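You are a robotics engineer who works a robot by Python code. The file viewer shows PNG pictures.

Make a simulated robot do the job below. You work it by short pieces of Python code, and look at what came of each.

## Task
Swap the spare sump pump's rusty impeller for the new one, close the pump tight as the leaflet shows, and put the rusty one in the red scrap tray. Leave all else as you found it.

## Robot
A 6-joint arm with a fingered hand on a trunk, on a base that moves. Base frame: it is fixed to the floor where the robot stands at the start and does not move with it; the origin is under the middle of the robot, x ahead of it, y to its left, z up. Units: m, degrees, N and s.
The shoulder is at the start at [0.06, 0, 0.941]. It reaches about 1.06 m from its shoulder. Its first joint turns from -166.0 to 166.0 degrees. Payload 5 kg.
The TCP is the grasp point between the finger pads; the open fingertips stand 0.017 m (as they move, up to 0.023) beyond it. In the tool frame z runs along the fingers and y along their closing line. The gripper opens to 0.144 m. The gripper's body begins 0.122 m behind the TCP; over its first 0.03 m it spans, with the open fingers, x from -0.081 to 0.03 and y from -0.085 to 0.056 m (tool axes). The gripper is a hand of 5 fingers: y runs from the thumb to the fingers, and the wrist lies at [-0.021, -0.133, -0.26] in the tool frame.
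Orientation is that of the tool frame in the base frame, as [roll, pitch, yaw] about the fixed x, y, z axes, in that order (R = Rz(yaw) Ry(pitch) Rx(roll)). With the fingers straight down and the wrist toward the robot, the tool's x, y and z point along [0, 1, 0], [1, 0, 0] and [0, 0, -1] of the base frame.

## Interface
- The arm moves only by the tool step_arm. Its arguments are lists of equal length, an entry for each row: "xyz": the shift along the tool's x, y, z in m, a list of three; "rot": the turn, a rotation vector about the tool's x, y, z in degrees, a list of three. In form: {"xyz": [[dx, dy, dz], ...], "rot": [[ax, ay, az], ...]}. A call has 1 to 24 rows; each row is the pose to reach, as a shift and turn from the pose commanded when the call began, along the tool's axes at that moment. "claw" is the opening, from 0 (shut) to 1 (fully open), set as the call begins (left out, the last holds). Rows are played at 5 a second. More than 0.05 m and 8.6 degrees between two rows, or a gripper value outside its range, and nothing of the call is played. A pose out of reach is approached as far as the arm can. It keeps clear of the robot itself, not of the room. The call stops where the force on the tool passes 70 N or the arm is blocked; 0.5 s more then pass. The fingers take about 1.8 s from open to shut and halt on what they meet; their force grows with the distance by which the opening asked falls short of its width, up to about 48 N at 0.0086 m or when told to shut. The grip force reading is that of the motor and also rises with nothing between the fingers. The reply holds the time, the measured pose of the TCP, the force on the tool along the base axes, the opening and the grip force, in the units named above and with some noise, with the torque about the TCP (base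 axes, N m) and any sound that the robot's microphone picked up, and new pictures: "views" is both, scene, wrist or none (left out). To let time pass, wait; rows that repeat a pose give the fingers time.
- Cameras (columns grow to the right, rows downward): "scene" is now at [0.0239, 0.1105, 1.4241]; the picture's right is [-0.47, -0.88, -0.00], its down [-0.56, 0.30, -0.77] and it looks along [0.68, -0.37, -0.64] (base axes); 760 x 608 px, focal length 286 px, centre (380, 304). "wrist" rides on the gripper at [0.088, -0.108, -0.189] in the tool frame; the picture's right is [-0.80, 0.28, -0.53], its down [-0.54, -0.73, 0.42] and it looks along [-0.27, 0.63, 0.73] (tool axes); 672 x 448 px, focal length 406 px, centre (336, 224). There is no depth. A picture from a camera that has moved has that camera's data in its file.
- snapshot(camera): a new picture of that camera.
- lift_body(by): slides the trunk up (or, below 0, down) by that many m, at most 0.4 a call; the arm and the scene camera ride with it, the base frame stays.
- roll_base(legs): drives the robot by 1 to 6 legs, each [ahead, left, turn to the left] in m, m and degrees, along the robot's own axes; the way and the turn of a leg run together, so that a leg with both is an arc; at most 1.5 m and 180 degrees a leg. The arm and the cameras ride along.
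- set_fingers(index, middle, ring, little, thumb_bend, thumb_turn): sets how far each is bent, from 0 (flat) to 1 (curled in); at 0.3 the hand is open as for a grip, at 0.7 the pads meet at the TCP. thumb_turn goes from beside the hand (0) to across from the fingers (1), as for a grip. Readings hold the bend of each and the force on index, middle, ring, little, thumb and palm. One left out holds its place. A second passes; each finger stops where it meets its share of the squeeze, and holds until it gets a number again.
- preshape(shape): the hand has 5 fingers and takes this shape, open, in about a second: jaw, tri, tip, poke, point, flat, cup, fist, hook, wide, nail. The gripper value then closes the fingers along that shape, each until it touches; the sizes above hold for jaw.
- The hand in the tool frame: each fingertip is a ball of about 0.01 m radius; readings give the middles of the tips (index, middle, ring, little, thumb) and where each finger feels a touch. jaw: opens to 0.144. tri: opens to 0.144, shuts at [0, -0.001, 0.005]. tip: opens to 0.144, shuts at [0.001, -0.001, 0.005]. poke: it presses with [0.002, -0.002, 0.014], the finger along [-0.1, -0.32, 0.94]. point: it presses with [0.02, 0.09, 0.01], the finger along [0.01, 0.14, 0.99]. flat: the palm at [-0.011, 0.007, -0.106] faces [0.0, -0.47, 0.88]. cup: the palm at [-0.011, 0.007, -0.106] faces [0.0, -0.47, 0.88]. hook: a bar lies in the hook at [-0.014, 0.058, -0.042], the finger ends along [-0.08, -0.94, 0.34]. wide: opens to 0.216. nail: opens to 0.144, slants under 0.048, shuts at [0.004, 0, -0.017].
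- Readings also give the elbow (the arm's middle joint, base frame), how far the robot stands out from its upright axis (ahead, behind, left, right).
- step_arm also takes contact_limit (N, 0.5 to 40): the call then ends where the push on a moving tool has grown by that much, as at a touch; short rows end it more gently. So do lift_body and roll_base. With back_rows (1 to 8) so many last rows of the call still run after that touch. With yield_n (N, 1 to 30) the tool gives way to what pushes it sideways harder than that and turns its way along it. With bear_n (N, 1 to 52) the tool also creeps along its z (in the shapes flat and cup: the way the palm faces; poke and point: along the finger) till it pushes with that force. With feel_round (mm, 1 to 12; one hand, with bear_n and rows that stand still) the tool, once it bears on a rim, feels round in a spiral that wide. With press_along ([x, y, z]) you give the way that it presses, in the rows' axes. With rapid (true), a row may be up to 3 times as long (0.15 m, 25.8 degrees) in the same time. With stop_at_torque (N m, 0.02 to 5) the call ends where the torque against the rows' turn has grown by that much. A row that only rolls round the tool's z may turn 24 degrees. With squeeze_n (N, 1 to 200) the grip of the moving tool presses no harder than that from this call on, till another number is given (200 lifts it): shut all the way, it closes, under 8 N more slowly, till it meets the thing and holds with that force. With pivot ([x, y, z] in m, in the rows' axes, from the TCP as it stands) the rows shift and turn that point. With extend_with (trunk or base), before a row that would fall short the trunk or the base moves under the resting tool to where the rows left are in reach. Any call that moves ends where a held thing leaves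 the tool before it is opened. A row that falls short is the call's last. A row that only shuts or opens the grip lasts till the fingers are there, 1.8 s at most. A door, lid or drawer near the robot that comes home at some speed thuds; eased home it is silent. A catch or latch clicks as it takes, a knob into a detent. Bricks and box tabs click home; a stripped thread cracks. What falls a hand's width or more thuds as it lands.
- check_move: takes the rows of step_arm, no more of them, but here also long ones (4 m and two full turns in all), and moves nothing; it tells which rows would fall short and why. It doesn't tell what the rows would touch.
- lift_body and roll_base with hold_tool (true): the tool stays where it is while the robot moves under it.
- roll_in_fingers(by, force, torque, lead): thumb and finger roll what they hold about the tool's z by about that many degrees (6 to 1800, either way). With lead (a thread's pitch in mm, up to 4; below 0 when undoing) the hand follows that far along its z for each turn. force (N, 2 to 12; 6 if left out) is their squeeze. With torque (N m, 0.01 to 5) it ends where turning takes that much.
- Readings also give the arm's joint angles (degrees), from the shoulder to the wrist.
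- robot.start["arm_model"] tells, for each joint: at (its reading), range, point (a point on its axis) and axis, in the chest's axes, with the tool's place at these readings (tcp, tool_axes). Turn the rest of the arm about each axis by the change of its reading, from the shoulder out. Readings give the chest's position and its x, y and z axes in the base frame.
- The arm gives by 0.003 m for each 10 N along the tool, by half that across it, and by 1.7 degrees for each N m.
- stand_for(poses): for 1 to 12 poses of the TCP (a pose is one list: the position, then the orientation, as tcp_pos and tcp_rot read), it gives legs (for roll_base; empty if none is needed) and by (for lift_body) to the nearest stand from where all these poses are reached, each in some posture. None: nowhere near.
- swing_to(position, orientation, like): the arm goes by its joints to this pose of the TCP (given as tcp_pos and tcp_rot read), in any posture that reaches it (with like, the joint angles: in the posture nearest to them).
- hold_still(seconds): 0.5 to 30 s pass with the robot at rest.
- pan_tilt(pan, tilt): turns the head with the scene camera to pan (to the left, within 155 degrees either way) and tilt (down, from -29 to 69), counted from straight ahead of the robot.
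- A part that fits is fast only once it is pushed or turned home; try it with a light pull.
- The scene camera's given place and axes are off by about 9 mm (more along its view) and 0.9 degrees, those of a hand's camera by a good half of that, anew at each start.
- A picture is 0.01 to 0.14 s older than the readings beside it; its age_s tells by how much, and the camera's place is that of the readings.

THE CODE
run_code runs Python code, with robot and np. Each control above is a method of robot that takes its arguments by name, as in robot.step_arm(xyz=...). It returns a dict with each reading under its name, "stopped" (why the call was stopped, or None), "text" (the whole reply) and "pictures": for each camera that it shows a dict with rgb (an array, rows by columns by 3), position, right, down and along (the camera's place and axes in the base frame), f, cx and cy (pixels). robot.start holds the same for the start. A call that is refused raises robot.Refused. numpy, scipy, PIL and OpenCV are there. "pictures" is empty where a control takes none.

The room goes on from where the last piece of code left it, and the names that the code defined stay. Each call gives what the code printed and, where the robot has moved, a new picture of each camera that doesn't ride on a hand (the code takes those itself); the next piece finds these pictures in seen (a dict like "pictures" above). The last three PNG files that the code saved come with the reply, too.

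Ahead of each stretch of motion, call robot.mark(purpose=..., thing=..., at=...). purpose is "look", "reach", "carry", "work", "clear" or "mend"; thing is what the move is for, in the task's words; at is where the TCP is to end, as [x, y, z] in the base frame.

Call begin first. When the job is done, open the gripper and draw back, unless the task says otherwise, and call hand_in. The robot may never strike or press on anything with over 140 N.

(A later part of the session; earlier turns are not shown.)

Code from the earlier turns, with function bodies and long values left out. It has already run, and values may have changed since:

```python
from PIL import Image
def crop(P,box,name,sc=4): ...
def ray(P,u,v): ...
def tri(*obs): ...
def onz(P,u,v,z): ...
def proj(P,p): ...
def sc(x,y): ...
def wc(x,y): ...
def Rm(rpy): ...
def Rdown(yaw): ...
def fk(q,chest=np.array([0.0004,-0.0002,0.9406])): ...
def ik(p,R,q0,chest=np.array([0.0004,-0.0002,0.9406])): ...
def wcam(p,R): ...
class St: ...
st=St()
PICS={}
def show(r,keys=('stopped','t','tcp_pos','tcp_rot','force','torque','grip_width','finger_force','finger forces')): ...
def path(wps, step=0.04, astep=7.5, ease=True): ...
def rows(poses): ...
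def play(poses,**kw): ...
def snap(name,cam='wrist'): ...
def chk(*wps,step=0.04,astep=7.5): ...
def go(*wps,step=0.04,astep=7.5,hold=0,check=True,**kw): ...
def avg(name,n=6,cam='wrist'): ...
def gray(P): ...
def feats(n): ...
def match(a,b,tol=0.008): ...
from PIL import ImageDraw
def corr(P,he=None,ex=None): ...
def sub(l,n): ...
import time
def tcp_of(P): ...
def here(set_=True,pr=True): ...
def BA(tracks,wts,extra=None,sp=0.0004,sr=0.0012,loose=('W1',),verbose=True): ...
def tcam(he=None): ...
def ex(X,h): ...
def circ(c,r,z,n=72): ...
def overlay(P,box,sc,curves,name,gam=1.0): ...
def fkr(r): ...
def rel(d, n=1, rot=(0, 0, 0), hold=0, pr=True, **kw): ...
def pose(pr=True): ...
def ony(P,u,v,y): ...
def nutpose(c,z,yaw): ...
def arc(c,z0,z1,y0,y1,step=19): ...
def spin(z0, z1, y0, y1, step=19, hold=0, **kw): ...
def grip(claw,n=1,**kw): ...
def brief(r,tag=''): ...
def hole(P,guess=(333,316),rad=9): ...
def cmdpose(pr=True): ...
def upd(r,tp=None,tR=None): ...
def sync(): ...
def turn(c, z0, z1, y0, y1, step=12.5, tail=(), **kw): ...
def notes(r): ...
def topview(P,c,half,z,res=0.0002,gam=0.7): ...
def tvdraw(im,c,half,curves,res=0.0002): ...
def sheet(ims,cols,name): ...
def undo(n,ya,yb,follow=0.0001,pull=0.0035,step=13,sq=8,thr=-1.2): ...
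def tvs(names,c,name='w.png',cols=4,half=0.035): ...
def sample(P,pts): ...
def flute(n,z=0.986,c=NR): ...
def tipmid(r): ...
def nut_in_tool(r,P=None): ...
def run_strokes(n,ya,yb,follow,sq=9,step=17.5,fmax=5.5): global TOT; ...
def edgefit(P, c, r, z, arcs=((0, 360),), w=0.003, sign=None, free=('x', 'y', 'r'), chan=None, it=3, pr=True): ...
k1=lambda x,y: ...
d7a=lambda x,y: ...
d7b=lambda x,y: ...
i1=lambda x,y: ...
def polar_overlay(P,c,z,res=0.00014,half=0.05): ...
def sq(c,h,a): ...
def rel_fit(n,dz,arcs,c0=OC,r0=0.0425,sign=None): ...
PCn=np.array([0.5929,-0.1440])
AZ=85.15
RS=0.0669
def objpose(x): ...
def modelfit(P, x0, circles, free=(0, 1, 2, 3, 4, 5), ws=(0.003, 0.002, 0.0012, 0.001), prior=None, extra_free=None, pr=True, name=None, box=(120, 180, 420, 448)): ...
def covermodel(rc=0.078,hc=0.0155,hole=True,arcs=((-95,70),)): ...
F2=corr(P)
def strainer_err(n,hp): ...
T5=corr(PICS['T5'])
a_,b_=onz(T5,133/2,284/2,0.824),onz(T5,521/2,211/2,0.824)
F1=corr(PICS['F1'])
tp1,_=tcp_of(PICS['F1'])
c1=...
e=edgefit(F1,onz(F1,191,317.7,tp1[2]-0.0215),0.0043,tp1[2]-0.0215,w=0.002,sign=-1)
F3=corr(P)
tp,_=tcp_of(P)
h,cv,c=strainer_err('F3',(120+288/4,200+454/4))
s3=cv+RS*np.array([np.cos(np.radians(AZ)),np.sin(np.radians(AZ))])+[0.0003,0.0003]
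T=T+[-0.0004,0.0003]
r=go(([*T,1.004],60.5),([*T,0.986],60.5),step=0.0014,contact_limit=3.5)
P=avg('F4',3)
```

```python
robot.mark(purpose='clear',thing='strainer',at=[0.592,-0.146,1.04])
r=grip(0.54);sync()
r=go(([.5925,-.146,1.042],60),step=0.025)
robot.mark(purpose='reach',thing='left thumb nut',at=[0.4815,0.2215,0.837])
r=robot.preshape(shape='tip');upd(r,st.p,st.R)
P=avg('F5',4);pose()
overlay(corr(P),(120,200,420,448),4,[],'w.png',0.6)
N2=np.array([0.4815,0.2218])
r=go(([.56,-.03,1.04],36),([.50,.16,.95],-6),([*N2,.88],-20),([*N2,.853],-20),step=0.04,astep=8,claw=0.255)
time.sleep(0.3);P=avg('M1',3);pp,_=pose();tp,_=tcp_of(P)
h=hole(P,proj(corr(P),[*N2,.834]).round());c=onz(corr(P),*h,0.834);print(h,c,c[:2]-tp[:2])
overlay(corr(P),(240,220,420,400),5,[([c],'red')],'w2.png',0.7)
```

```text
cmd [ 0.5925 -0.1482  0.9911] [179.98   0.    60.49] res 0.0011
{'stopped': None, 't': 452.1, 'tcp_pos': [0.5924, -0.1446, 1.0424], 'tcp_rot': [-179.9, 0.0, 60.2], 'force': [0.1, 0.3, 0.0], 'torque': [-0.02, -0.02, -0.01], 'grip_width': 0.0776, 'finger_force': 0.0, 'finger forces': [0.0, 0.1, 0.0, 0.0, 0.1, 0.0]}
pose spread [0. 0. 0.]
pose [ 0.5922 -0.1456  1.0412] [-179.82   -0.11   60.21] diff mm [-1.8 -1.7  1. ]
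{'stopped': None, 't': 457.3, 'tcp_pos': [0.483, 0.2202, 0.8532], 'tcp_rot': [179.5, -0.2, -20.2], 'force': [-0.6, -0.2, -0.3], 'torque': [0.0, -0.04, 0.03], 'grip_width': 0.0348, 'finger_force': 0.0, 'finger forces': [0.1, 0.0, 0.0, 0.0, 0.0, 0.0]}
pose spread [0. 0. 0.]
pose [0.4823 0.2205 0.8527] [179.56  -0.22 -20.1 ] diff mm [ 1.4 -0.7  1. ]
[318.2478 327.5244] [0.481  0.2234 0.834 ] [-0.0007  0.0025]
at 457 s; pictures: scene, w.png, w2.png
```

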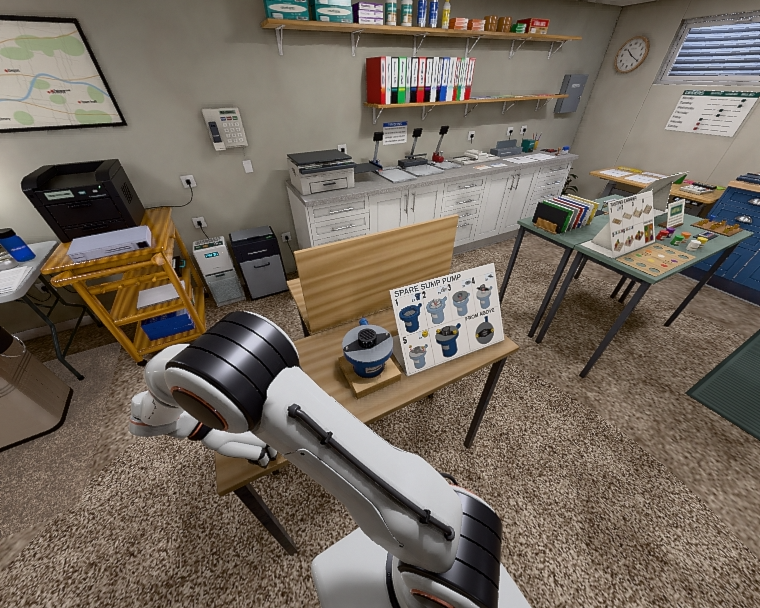

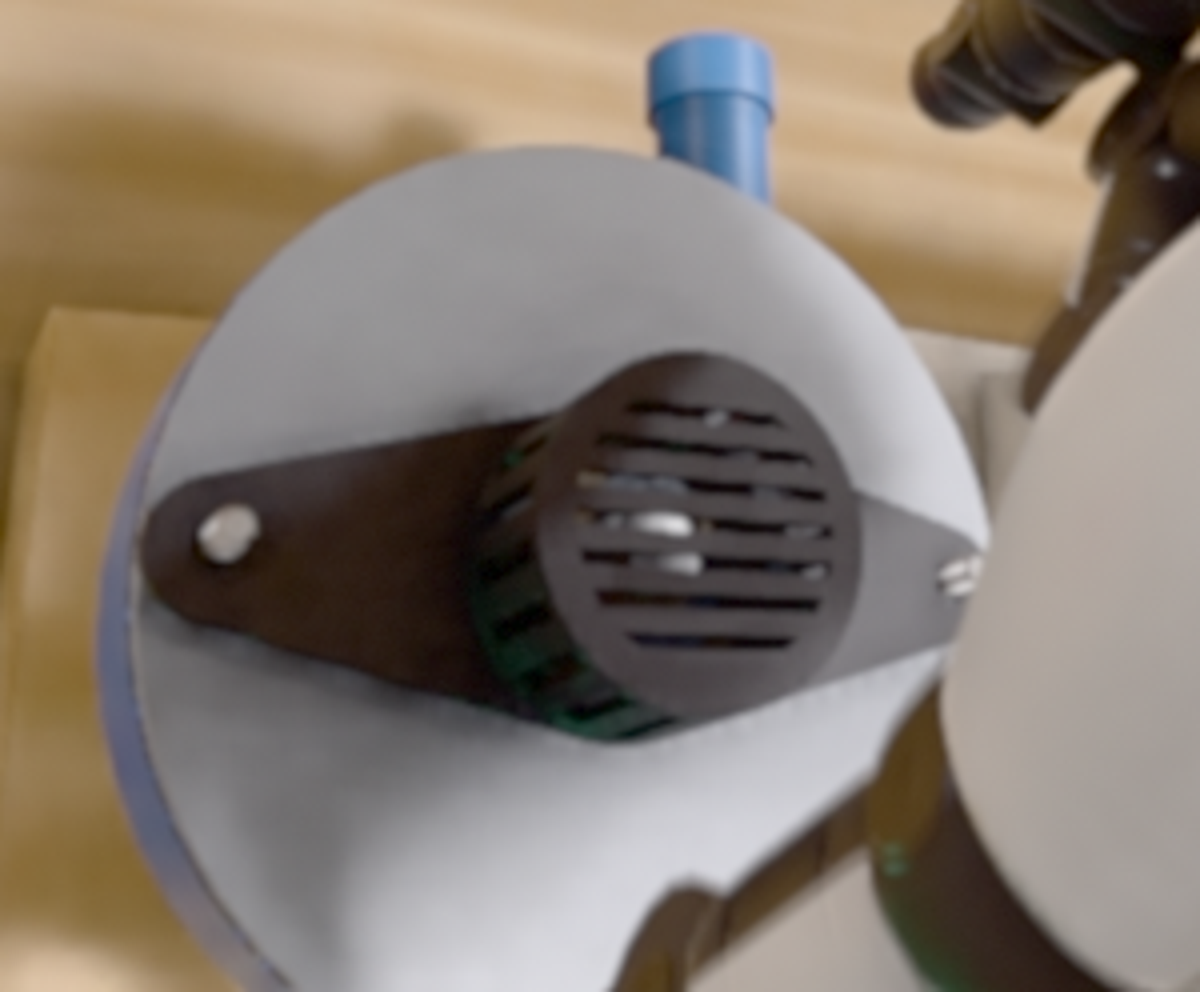

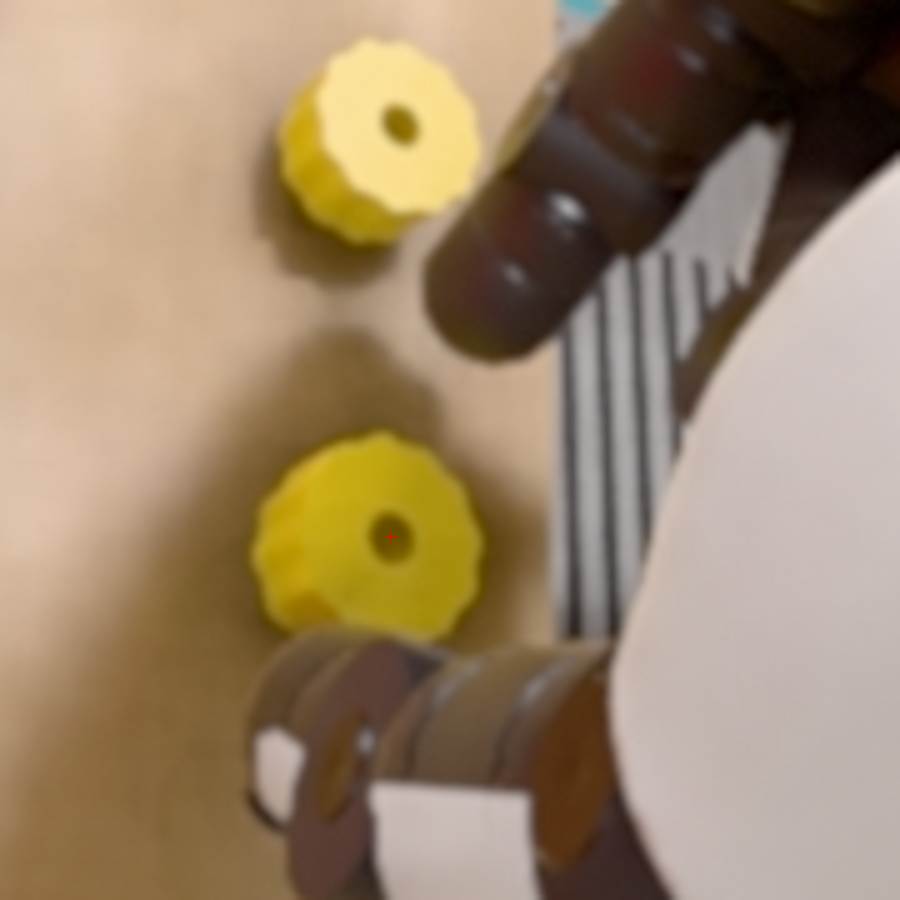

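```python
N2c=N2+[-0.0006,0.0018]
r=go(([*N2c,.847],-20),([*N2c,.832],-20),step=0.002,contact_limit=2.5);pose()
P=avg('M2',2);h=hole(P,(331,316));print(h,onz(tcam(),*h,0.003))
r=robot.step_arm(xyz=[[0,0,0]]*6,rot=[[0,0,0]]*6,claw=0,squeeze_n=9,bear_n=3);upd(r);brief(r);print(r['fingertips'])
P=avg('M3',2);print(nut_in_tool(r,P))
robot.mark(purpose='carry',thing='left thumb nut',at=[0.5986,-0.0773,0.993])
sync()
r=go(([st.p[0],st.p[1],0.858],-20),step=0.007);brief(r)
time.sleep(0.2);P2=avg('M4',3);print(nut_in_tool(r,P2))
overlay(corr(P),(280,260,390,370),8,[],'w.png',0.7);overlay(corr(P2),(280,260,390,370),8,[],'w2.png',0.7)
```

```text
{'stopped': "stopped in row 11: the force on the tool changed by as much as was asked; the commanded pose now lies on the row's line, as far along as the tool got", 't': 460.0, 'tcp_pos': [0.4802, 0.225, 0.8378], 'tcp_rot': [179.8, -0.1, -20.0], 'force': [0.5, 0.3, -0.6], 'torque': [0.0, 0.0, -0.01], 'grip_width': 0.0372, 'finger_force': 0.1, 'finger forces': [0.0, 0.0, 0.0, 0.0, 0.1, 0.0]}
pose [0.4801 0.225  0.8374] [179.76  -0.07 -20.  ] diff mm [ 0.2 -0.1  0.8]
pose spread [0. 0. 0.]
[330.2107 314.1424] [0.0008 0.0009 0.003 ]
 t 462.3 None [0.4805, 0.2244, 0.8385] [179.7, -0.1, -20.1] F [-1.12, -0.16, 3.12] T [-0.06, 0.02, -0.01] w 0.0183 ff 11.1 8.1 [[0.0024, 0.0141, 0.0092], None, None, None, [0.0023, -0.0141, 0.0044]] []
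[[0.0007, 0.0194, 0.0059], [-0.0114, -0.0024, -0.0832], [-0.0362, -0.0073, -0.0923], [-0.0522, -0.0075, -0.0997], [0.0007, -0.022, 0.0035]]
pose spread [0. 0. 0.]
(array([ 0.0015, -0.0001,  0.0041]), array([327.6402, 315.4892]))
cmd [0.4804 0.2237 0.8371] [179.93   0.07 -20.04] res 0.0011
{'stopped': None, 't': 463.2, 'tcp_pos': [0.4798, 0.2245, 0.8572], 'tcp_rot': [179.8, 0.0, -20.0], 'force': [0.2, -0.6, 1.6], 'torque': [0.01, 0.01, -0.01], 'grip_width': 0.0182, 'finger_force': 9.2, 'finger forces': [8.1, 0.0, 0.0, 0.0, 8.1, 0.0]}
 t 463.2 None [0.4798, 0.2245, 0.8572] [179.8, 0.0, -20.0] F [0.2, -0.6, 1.6] T [0.01, 0.01, -0.01] w 0.0182 ff 8.1 8.1 [[-0.0004, 0.012, 0.0068], None, None, None, [0.002, -0.0127, 0.0047]] []
pose spread [0. 0. 0.]
(array([0.0015, 0.    , 0.0042]), array([327.6508, 315.3388]))
at 463 s; pictures: scene, w.png, w2.png
```

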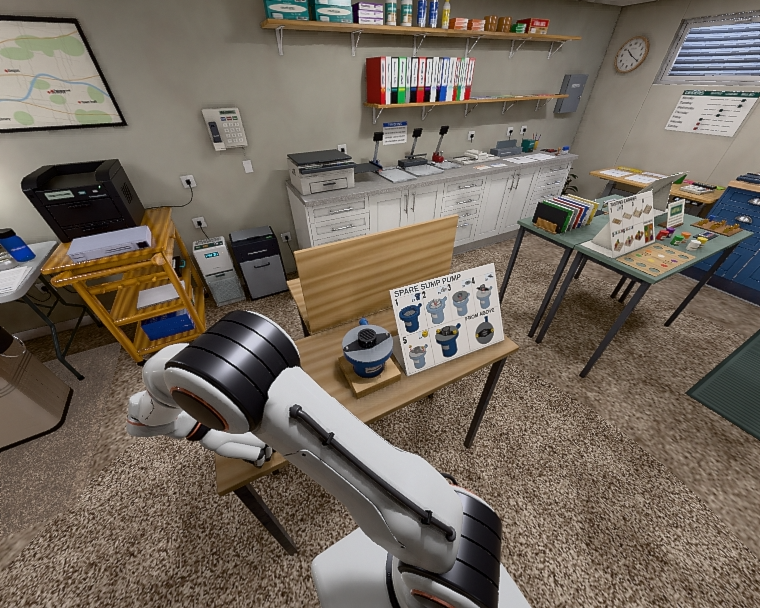

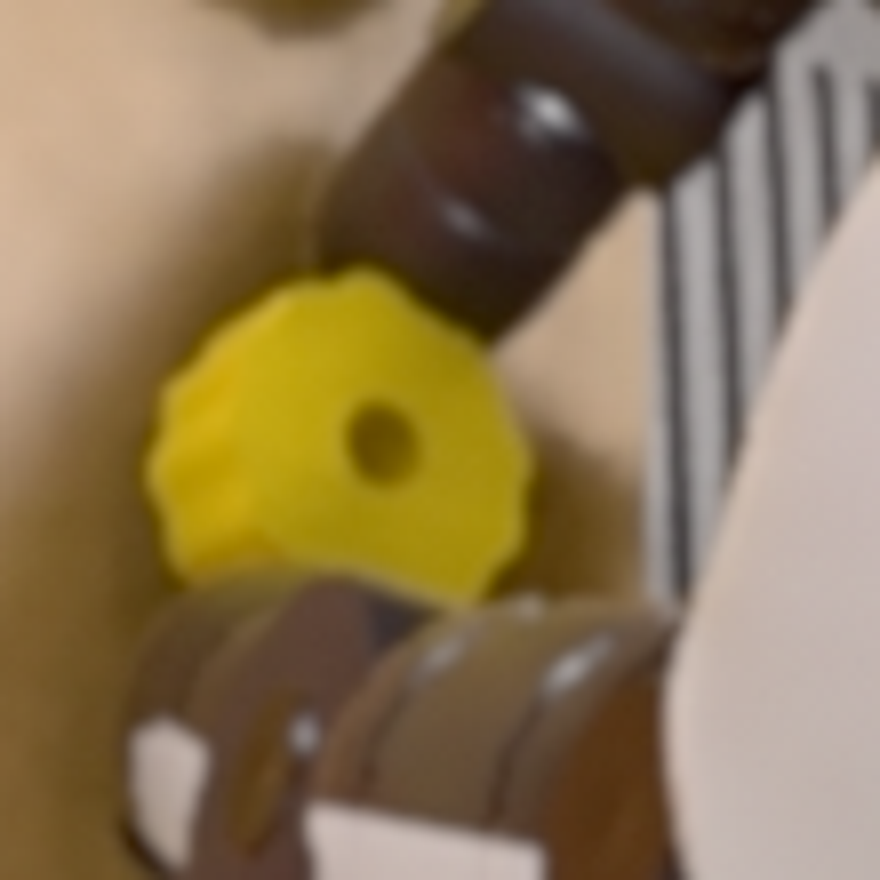

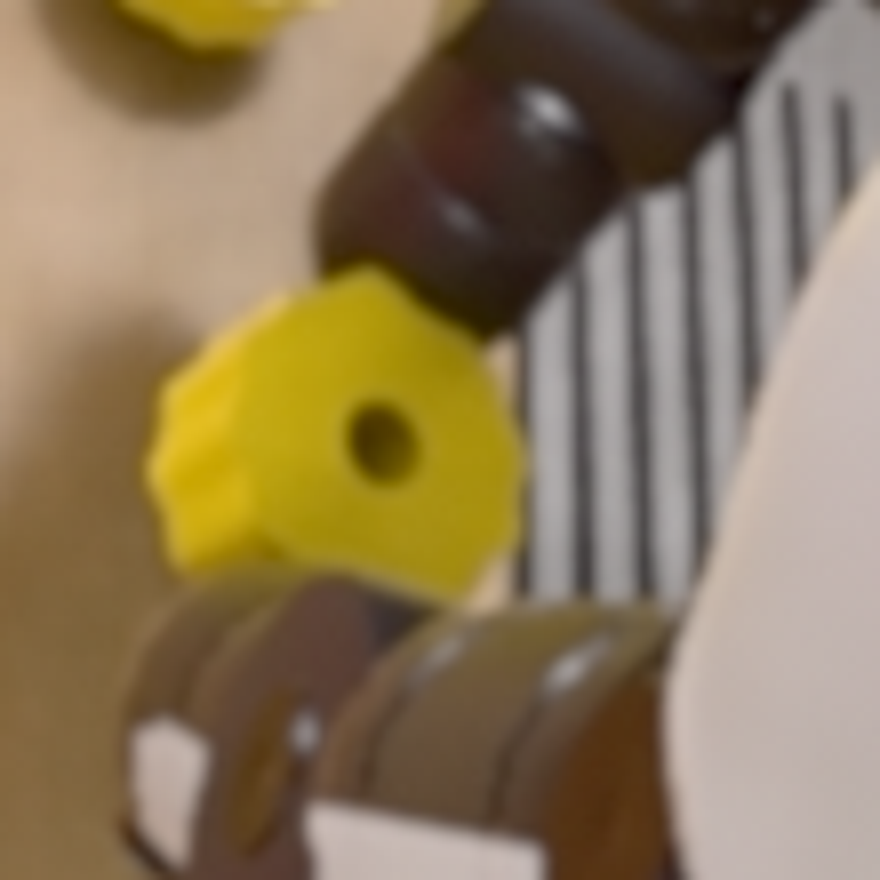

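```python
def udir(a): return np.array([np.cos(np.radians(a)),np.sin(np.radians(a))])
SL=PCn+RS*udir(AZ);SR=PCn-RS*udir(AZ);print(SL,SR)
NT=np.array([0.0015,0.0,0.0042])
def over(s,z,yaw,nt): 
    R=Rdown(yaw);o=R@np.array([nt[0],nt[1],0]);return (np.array([s[0]-o[0],s[1]-o[1],z]),R)
r=go(([.50,.17,.95],-26),([.56,.03,1.03],-40),over(SL,1.035,-48,NT),over(SL,1.022,-48,NT),step=0.04,hold=1);brief(r)
time.sleep(0.3);P=avg('M5',5);pose();print(nut_in_tool(r,P))
overlay(corr(P),(240,280,370,400),8,[(circ(SL,.0022,.979),'red'),(circ(SL,.011,.9725),'lime')],'w.png',0.6)
```

```text
[ 0.5986 -0.0773] [ 0.5872 -0.2107]
{'stopped': None, 't': 466.0, 'tcp_pos': [0.598, -0.0763, 1.0224], 'tcp_rot': [179.8, 0.1, -48.0], 'force': [0.5, 0.0, -0.7], 'torque': [-0.04, -0.01, -0.03], 'grip_width': 0.0184, 'finger_force': 9.0, 'finger forces': [8.1, 0.0, 0.0, 0.1, 8.1, 0.0]}
 t 466.0 None [0.598, -0.0763, 1.0224] [179.8, 0.1, -48.0] F [0.5, 0.0, -0.7] T [-0.04, -0.01, -0.03] w 0.0184 ff 8.1 8.1 [[0.0001, 0.012, 0.0062], None, None, None, [0.0025, -0.0127, 0.0039]] []
pose spread [0. 0. 0.]
pose [ 0.597  -0.0757  1.0218] [179.83   0.08 -48.  ] diff mm [ 2.  -1.1  1.1]
(array([0.002 , 0.0005, 0.0048]), array([326.5956, 314.4393]))
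at 466 s; pictures: scene, w.png
```

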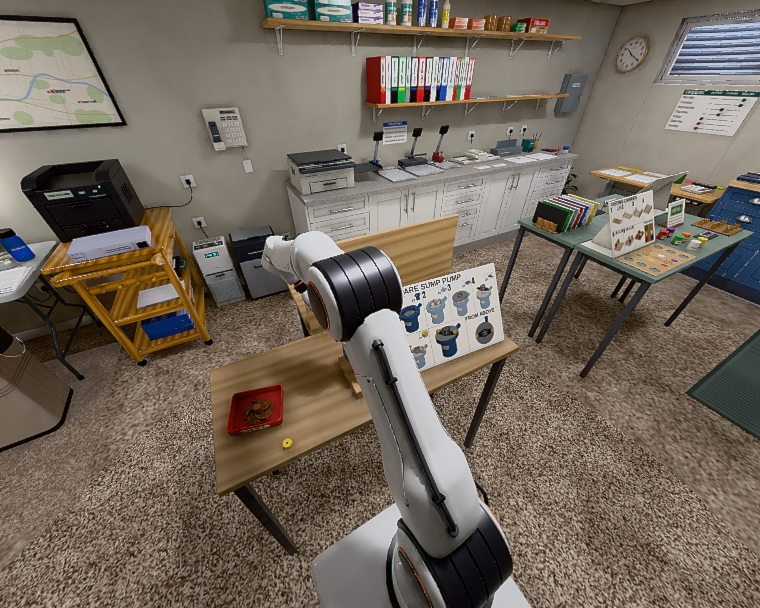

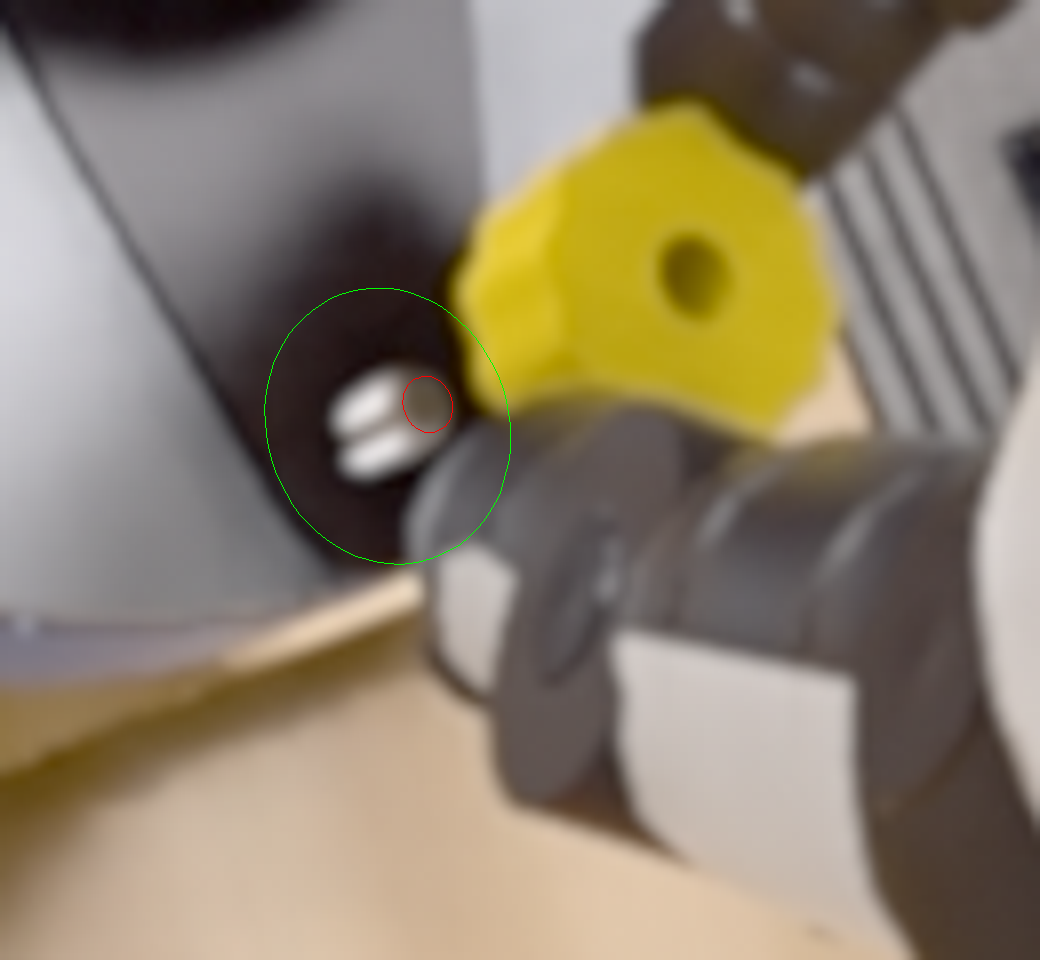

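```python
NT=np.array([0.002,0.0005,0.0048])
p_,R_=over(SL,0.998,-48,np.array([0.0015,0,0]));p_[:2]+=[0.0009,-0.0002]
r=go((p_,R_),step=0.004,contact_limit=2.5)
time.sleep(0.3);P=avg('M6',4);pose()
def nut_vs_stud(n,side,ref=None,arcs=None,dz=-0.001):
    P=corr(PICS[n]);tp,tR=tcp_of(PICS[n])
    nt,h=nut_in_tool(st.last,PICS[n]);o,d=ray(tcam(),*h);nt=nt+d*dz/d[2]
    w=tp+tR@nt
    out=dict(nut=w,nt=nt,h=h)
    print(n,'tcp',tp,'nut top tool',nt*1000,'world',w)
    return out
o=nut_vs_stud('M6','L')
ims=[]
for n in ('M5','M6'):
    P=corr(PICS[n]);im=topview(P,SL+[0.005,-0.015],0.04,0.9725,res=0.00012,gam=0.6)
    cov=[onz(P,*proj(P,q),0.9725) for q in circ(PCn,0.0783,0.9685)]
    th=np.radians(AZ)+np.pi;e1=np.array([np.cos(th),np.sin(th)]);e2=np.array([-e1[1],e1[0]])
    ear=[[*(SL+e1*a+e2*b),0] for a,b in ((0.05,0.0255),(-0.003,0.0106))]
    ear2=[[*(SL+e1*a+e2*b),0] for a,b in ((0.05,-0.0255),(-0.003,-0.0106))]
    ims.append(tvdraw(im,SL+[0.005,-0.015],0.04,[(cov,'cyan'),(ear,'red'),(ear2,'red'),(circ(SL,.011,0),'red')],res=0.00012))
sheet(ims,2,'w.png')
```

```text
{'stopped': None, 't': 467.9, 'tcp_pos': [0.5988, -0.0768, 0.9976], 'tcp_rot': [179.8, 0.0, -47.9], 'force': [0.6, 0.6, -0.2], 'torque': [-0.01, -0.01, -0.01], 'grip_width': 0.0193, 'finger_force': 8.7, 'finger forces': [9.1, 0.0, 0.0, 0.0, 9.1, 0.0]}
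pose spread [0. 0. 0.]
pose [ 0.5991 -0.0763  0.9969] [179.84  -0.07 -47.91] diff mm [-0.6 -1.1  1.4]
M6 tcp [ 0.5994 -0.0757  0.9962] nut top tool [ 1.6926 -0.0588  3.853 ] world [ 0.6006 -0.077   0.9924]
at 468 s; pictures: scene, w.png
```

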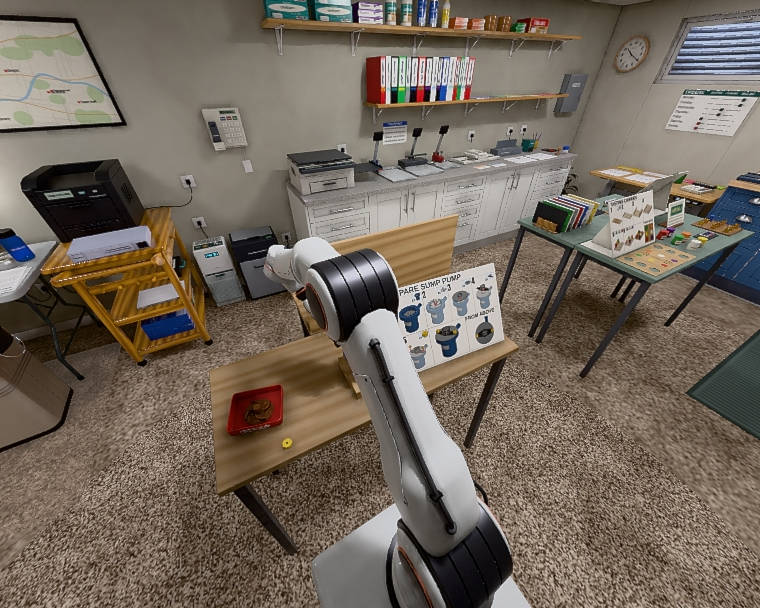

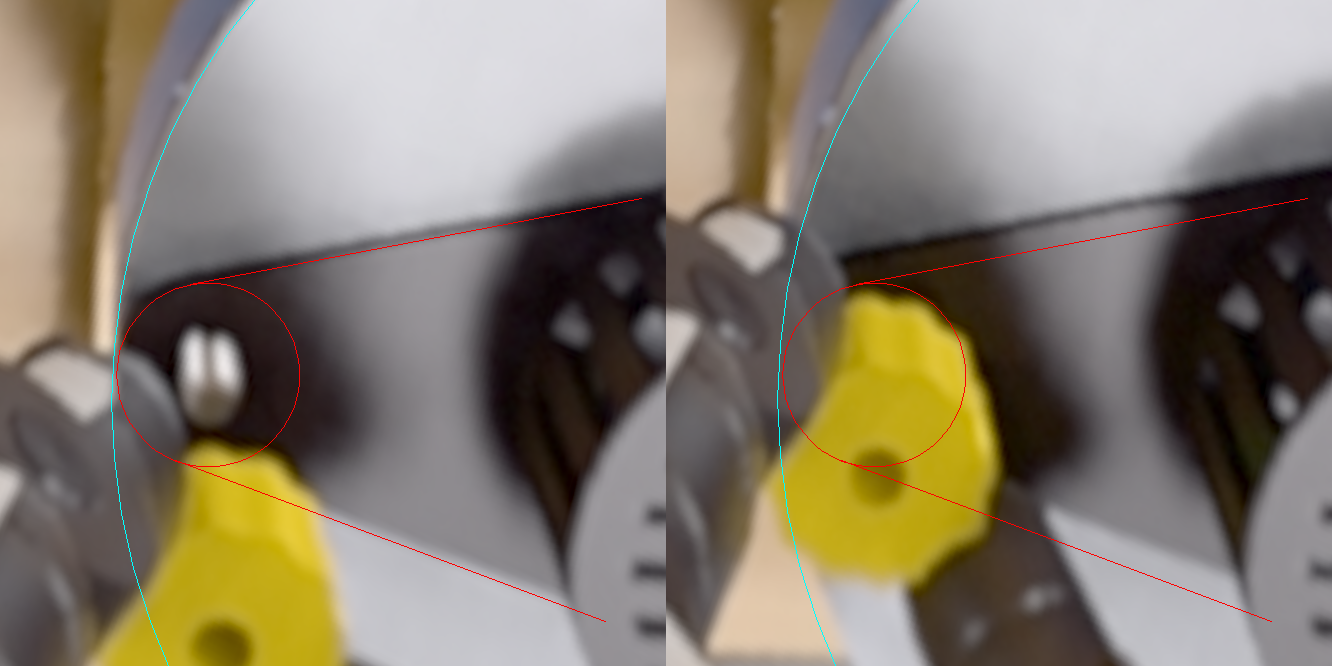

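```python
robot.mark(purpose='work',thing='left thumb nut',at=[0.5986,-0.0773,0.987])
p_=st.p+[0.0004,0,0]
r=go(([p_[0],p_[1],0.9965],-48),([p_[0],p_[1],0.986],-48),step=0.001,contact_limit=2.5);brief(r)
P=avg('M7',4);pose();o=nut_vs_stud('M7','L')
def earview(names,S_,name='w.png',sgn=1):
    ims=[]
    for n in names:
        P=corr(PICS[n]);c=S_+[0.0,-0.010*sgn];im=topview(P,c,0.035,0.9725,res=0.00012,gam=0.6)
        cov=[onz(P,*proj(P,q),0.9725) for q in circ(PCn,0.0783,0.9685)]
        e1=udir(AZ+180)*sgn;e2=np.array([-e1[1],e1[0]])
        ears=[([[*(S_+e1*a+e2*b*k),0] for a,b in ((0.05,0.0255),(-0.003,0.0106))],'red') for k in (1,-1)]
        marks=[([onz(P,*proj(P,[*S_,z]),0.9725)],'blue') for z in (0.9845,0.9885,0.9925)]
        tvdraw(im,c,0.035,[(cov,'cyan')]+ears+marks,res=0.00012);ImageDraw.Draw(im).text((5,5),n,fill='red');ims.append(im)
    sheet(ims,min(len(ims),3),name)
earview(['M6','M7','E35'],SL)
```

```text
{'stopped': "stopped in row 5: the force on the tool changed by as much as was asked; the commanded pose now lies on the row's line, as far along as the tool got", 't': 469.5, 'tcp_pos': [0.5993, -0.0772, 0.9962], 'tcp_rot': [179.9, -0.1, -47.9], 'force': [0.4, -0.4, 0.7], 'torque': [0.0, 0.0, -0.01], 'grip_width': 0.0194, 'finger_force': 9.5, 'finger forces': [9.3, 0.0, 0.0, 0.0, 9.4, 0.0]}
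 t 469.5 stopped in row 5: the force on the tool changed by as much as was asked; the commanded pose now lies on the row's line, as far along as the tool got [0.5993, -0.0772, 0.9962] [179.9, -0.1, -47.9] F [0.4, -0.4, 0.7] T [0.0, 0.0, -0.01] w 0.0194 ff 9.3 9.4 [[0.0005, 0.0118, 0.0064], None, None, None, [0.0023, -0.0122, 0.0035]] []
pose spread [0. 0. 0.]
pose [ 0.5985 -0.077   0.9956] [179.92  -0.14 -47.89] diff mm [ 1.6 -0.4  1.2]
M7 tcp [ 0.5977 -0.0768  0.995 ] nut top tool [ 1.5694 -0.0586  3.9114] world [ 0.5988 -0.078   0.9911]
at 469 s; pictures: scene, w.png
```

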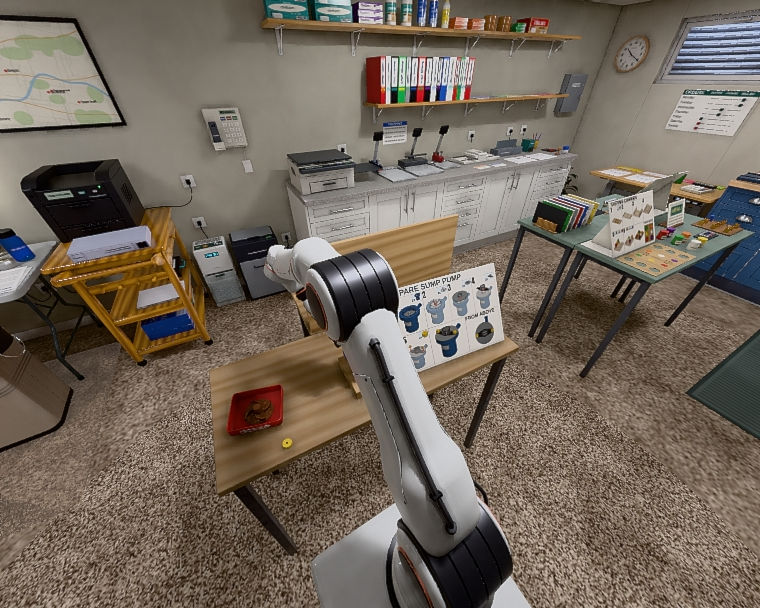

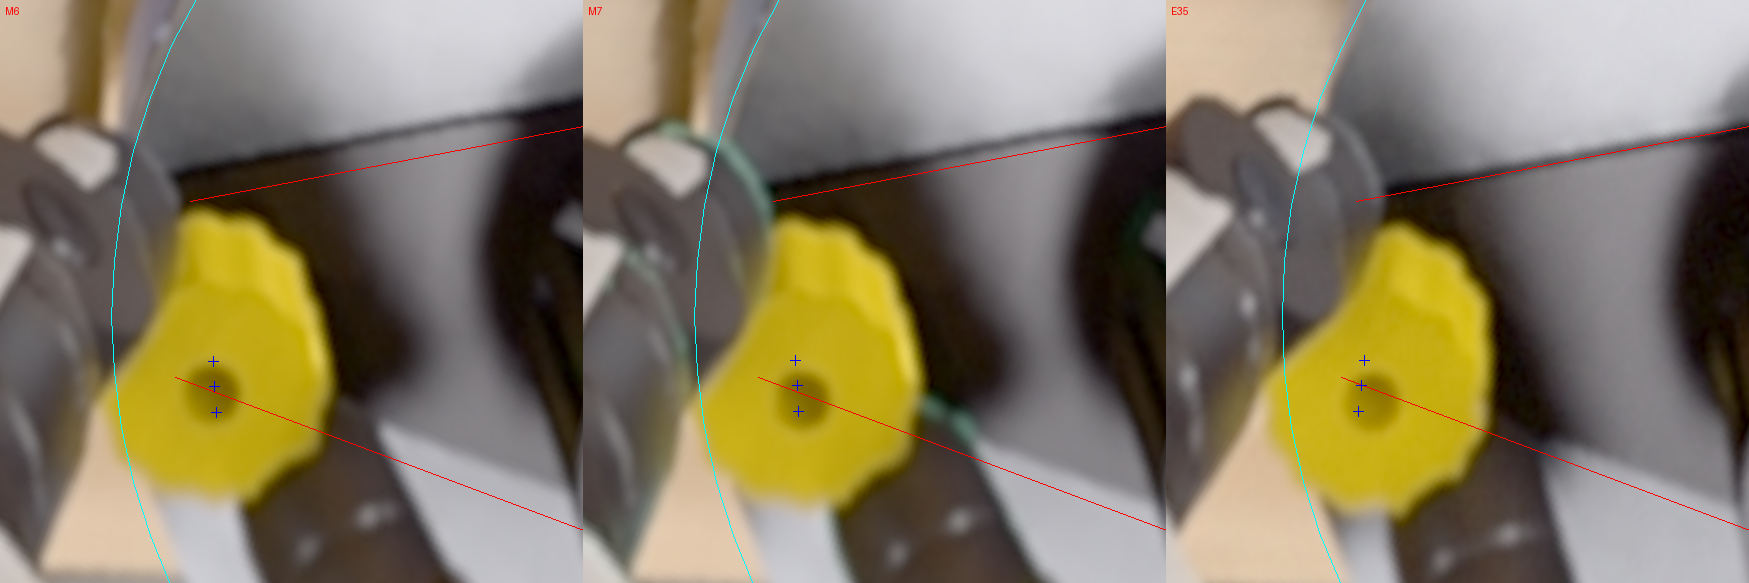

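```python
def spin_p(dy,piv,step=11,tail=0,dz=0.0,**kw):
    n=int(np.ceil(abs(dy)/step))
    xyz=[[0,0,-dz*k/n] for k in range(1,n+1)];rot=[[0,0,-dy*k/n] for k in range(1,n+1)]
    xyz+=[xyz[-1]]*tail;rot+=[rot[-1]]*tail
    r=robot.step_arm(xyz=xyz,rot=rot,pivot=list(map(float,piv)),**kw);upd(r);return r
r=spin_p(-84,[0.0016,0,0.0],bear_n=3,tail=1);brief(r);sync()
P=avg('M8',4);pose();o=nut_vs_stud('M8','L')
earview(['M8','G36','G34'],SL)
```

```text
t 471.5 None [0.6016, -0.0772, 0.9981] [-179.8, -0.6, -131.9] F [-1.2, 0.1, 2.4] T [0.02, 0.02, -0.02] w 0.0197 ff 9.7 8.6 [[0.0006, 0.0124, 0.0063], None, None, None, [0.0013, -0.0125, 0.0038]] []
cmd [ 0.6009 -0.0774  0.9949] [-179.92    0.   -131.96] res 0.001
pose spread [0. 0. 0.]
pose [ 0.6007 -0.0767  0.9965] [-179.84   -0.64 -131.89] diff mm [ 1.9 -1.   3.1]
M8 tcp [ 0.5997 -0.0762  0.995 ] nut top tool [ 1.246  -0.3107  2.7426] world [ 0.5991 -0.0774  0.9922]
at 471 s; pictures: scene, w.png
```

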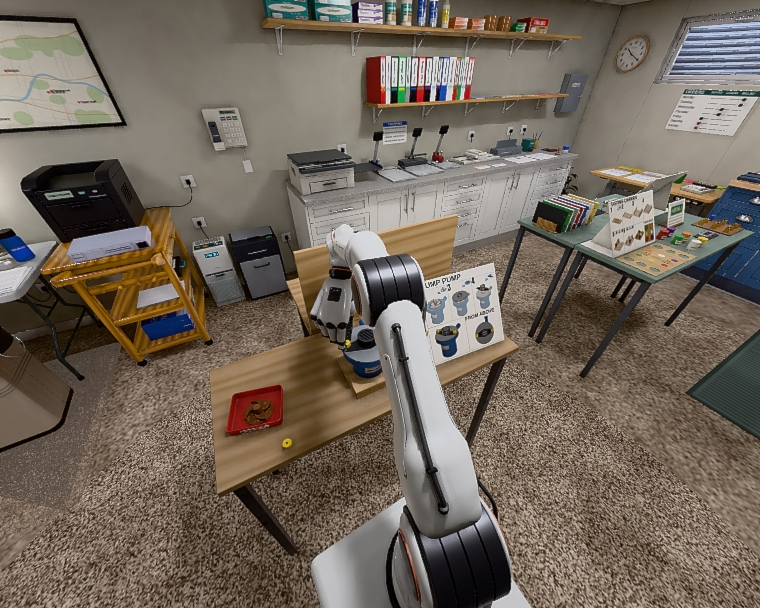

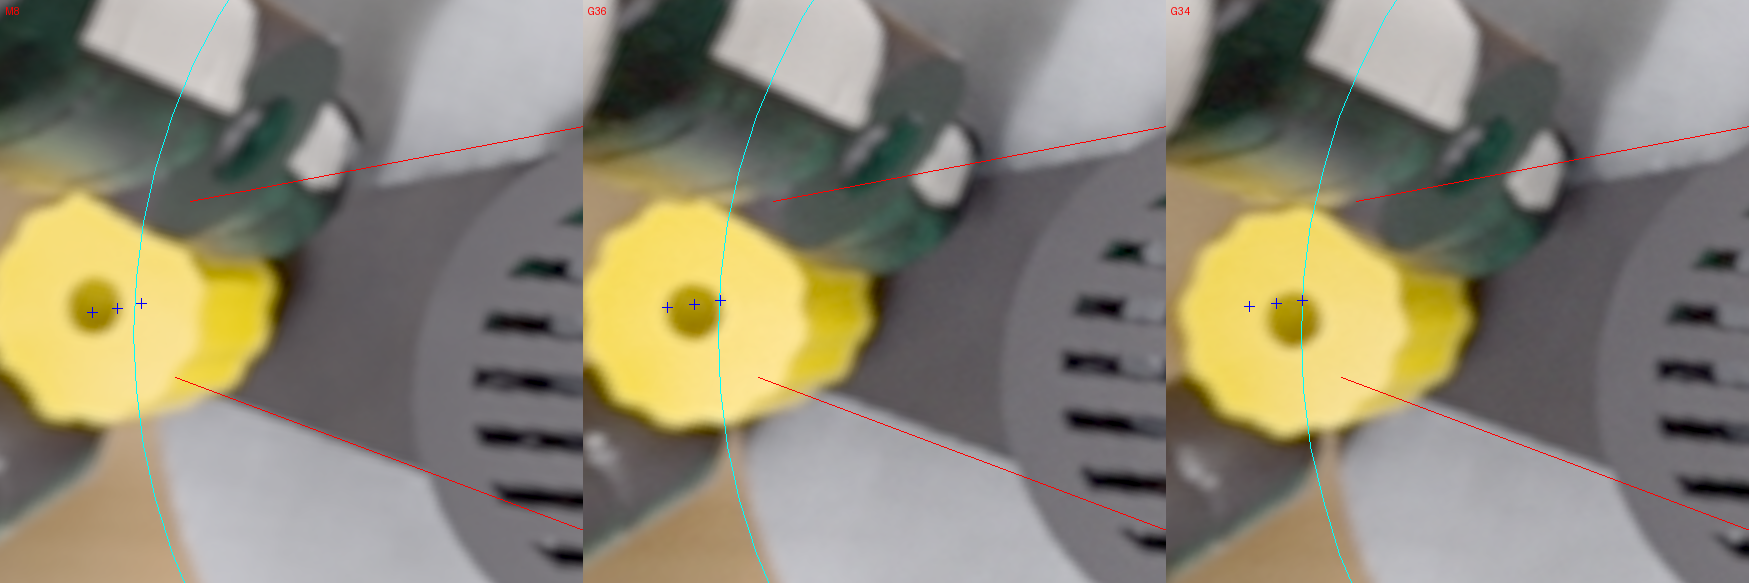

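```python
def nutfit(n,name=None,pr=True):
    # pose of the held nut in the tool frame from its yellow silhouette and hole
    P=dict(tcam());P['rgb']=PICS[n]['rgb'];h=hole(P,(330,315));yc=tipmid(st.last)
    c=ony(P,*h,yc)
    return P,h,c
ims=[]
for n in ('M3','M5','M7','M8'):
    P,h,c=nutfit(n);print(n,h,c)
    cu=[(circ(c,.0122,c[2]),'red'),(circ(c,.0122,c[2]+.012),'blue')]
    overlay(P,(290,280,370,350),8,cu,'t.png',0.8);ims.append(Image.open('t.png').copy())
sheet(ims,2,'w.png')
```

```text
M3 [327.6402 315.4892] [0.0013 0.0003 0.0047]
M5 [326.5956 314.4393] [0.0023 0.0003 0.0043]
M7 [327.7792 315.3274] [0.0013 0.0003 0.0045]
M8 [329.19   315.4496] [0.0008 0.0003 0.0037]
at 471 s; pictures: t.png, w.png
```

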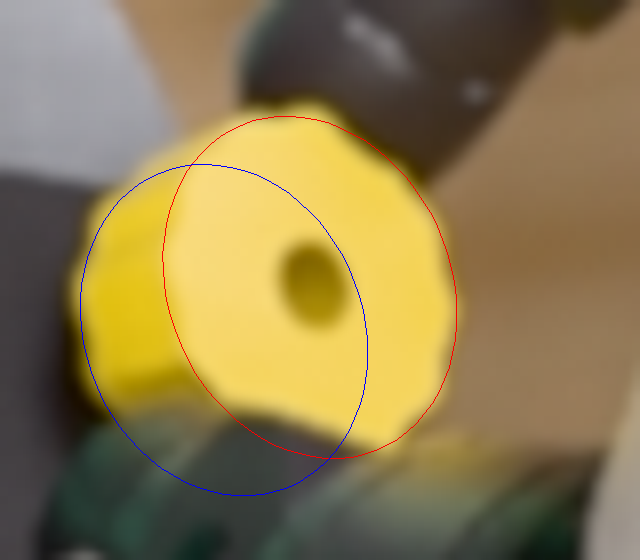

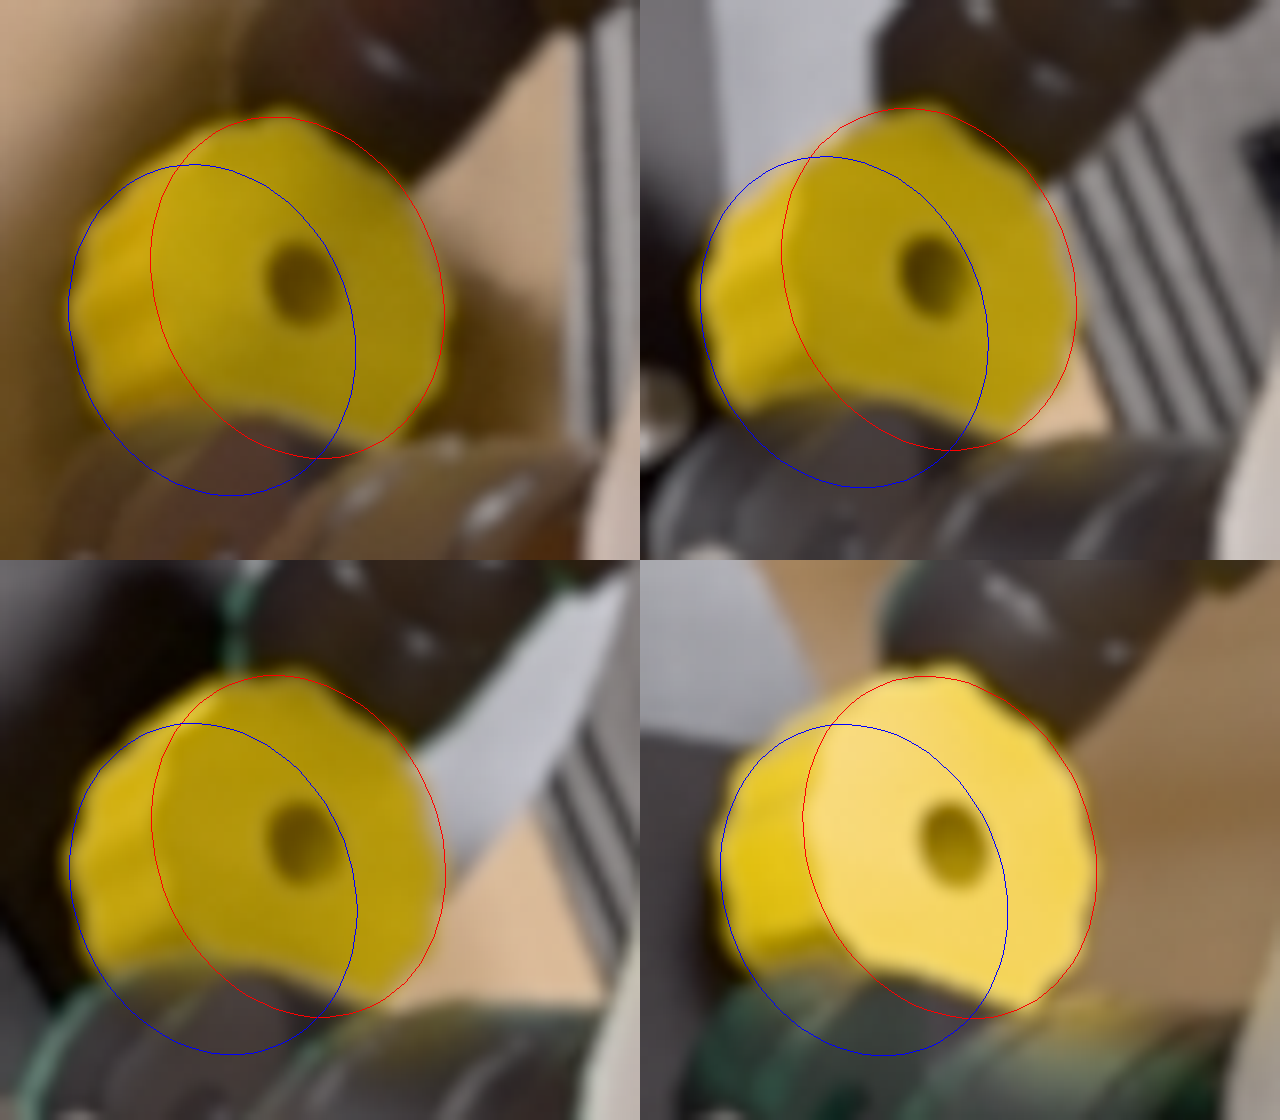

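```python
import inspect
avg('M9',8)
earview(['M9','G36','G34'],SL,'w.png',1)
from PIL import Image
Image.fromarray(np.clip(PICS['M9']['rgb'],0,255).astype(np.uint8)).resize((1344,896),Image.LANCZOS).save('m9.png')
for n in ['M9','G36','G34','G30','E35']:
    if n in PICS: print(n,tcp_of(PICS[n])[0],PICS[n].get('tcp',[None])[0])
```

```text
pose spread [0. 0. 0.]
M9 [ 0.5997 -0.0762  0.995 ] [ 0.6016 -0.0772  0.9981]
G36 [ 0.597  -0.0765  0.9885] [ 0.5976 -0.077   0.989 ]
G34 [ 0.5957 -0.0767  0.9872] [ 0.5981 -0.0775  0.988 ]
G30 [ 0.5973 -0.0771  0.9888] [ 0.5971 -0.0782  0.9887]
E35 [ 0.5946 -0.0787  0.9906] [ 0.5972 -0.0787  0.9921]
at 471 s; pictures: w.png, m9.png
```

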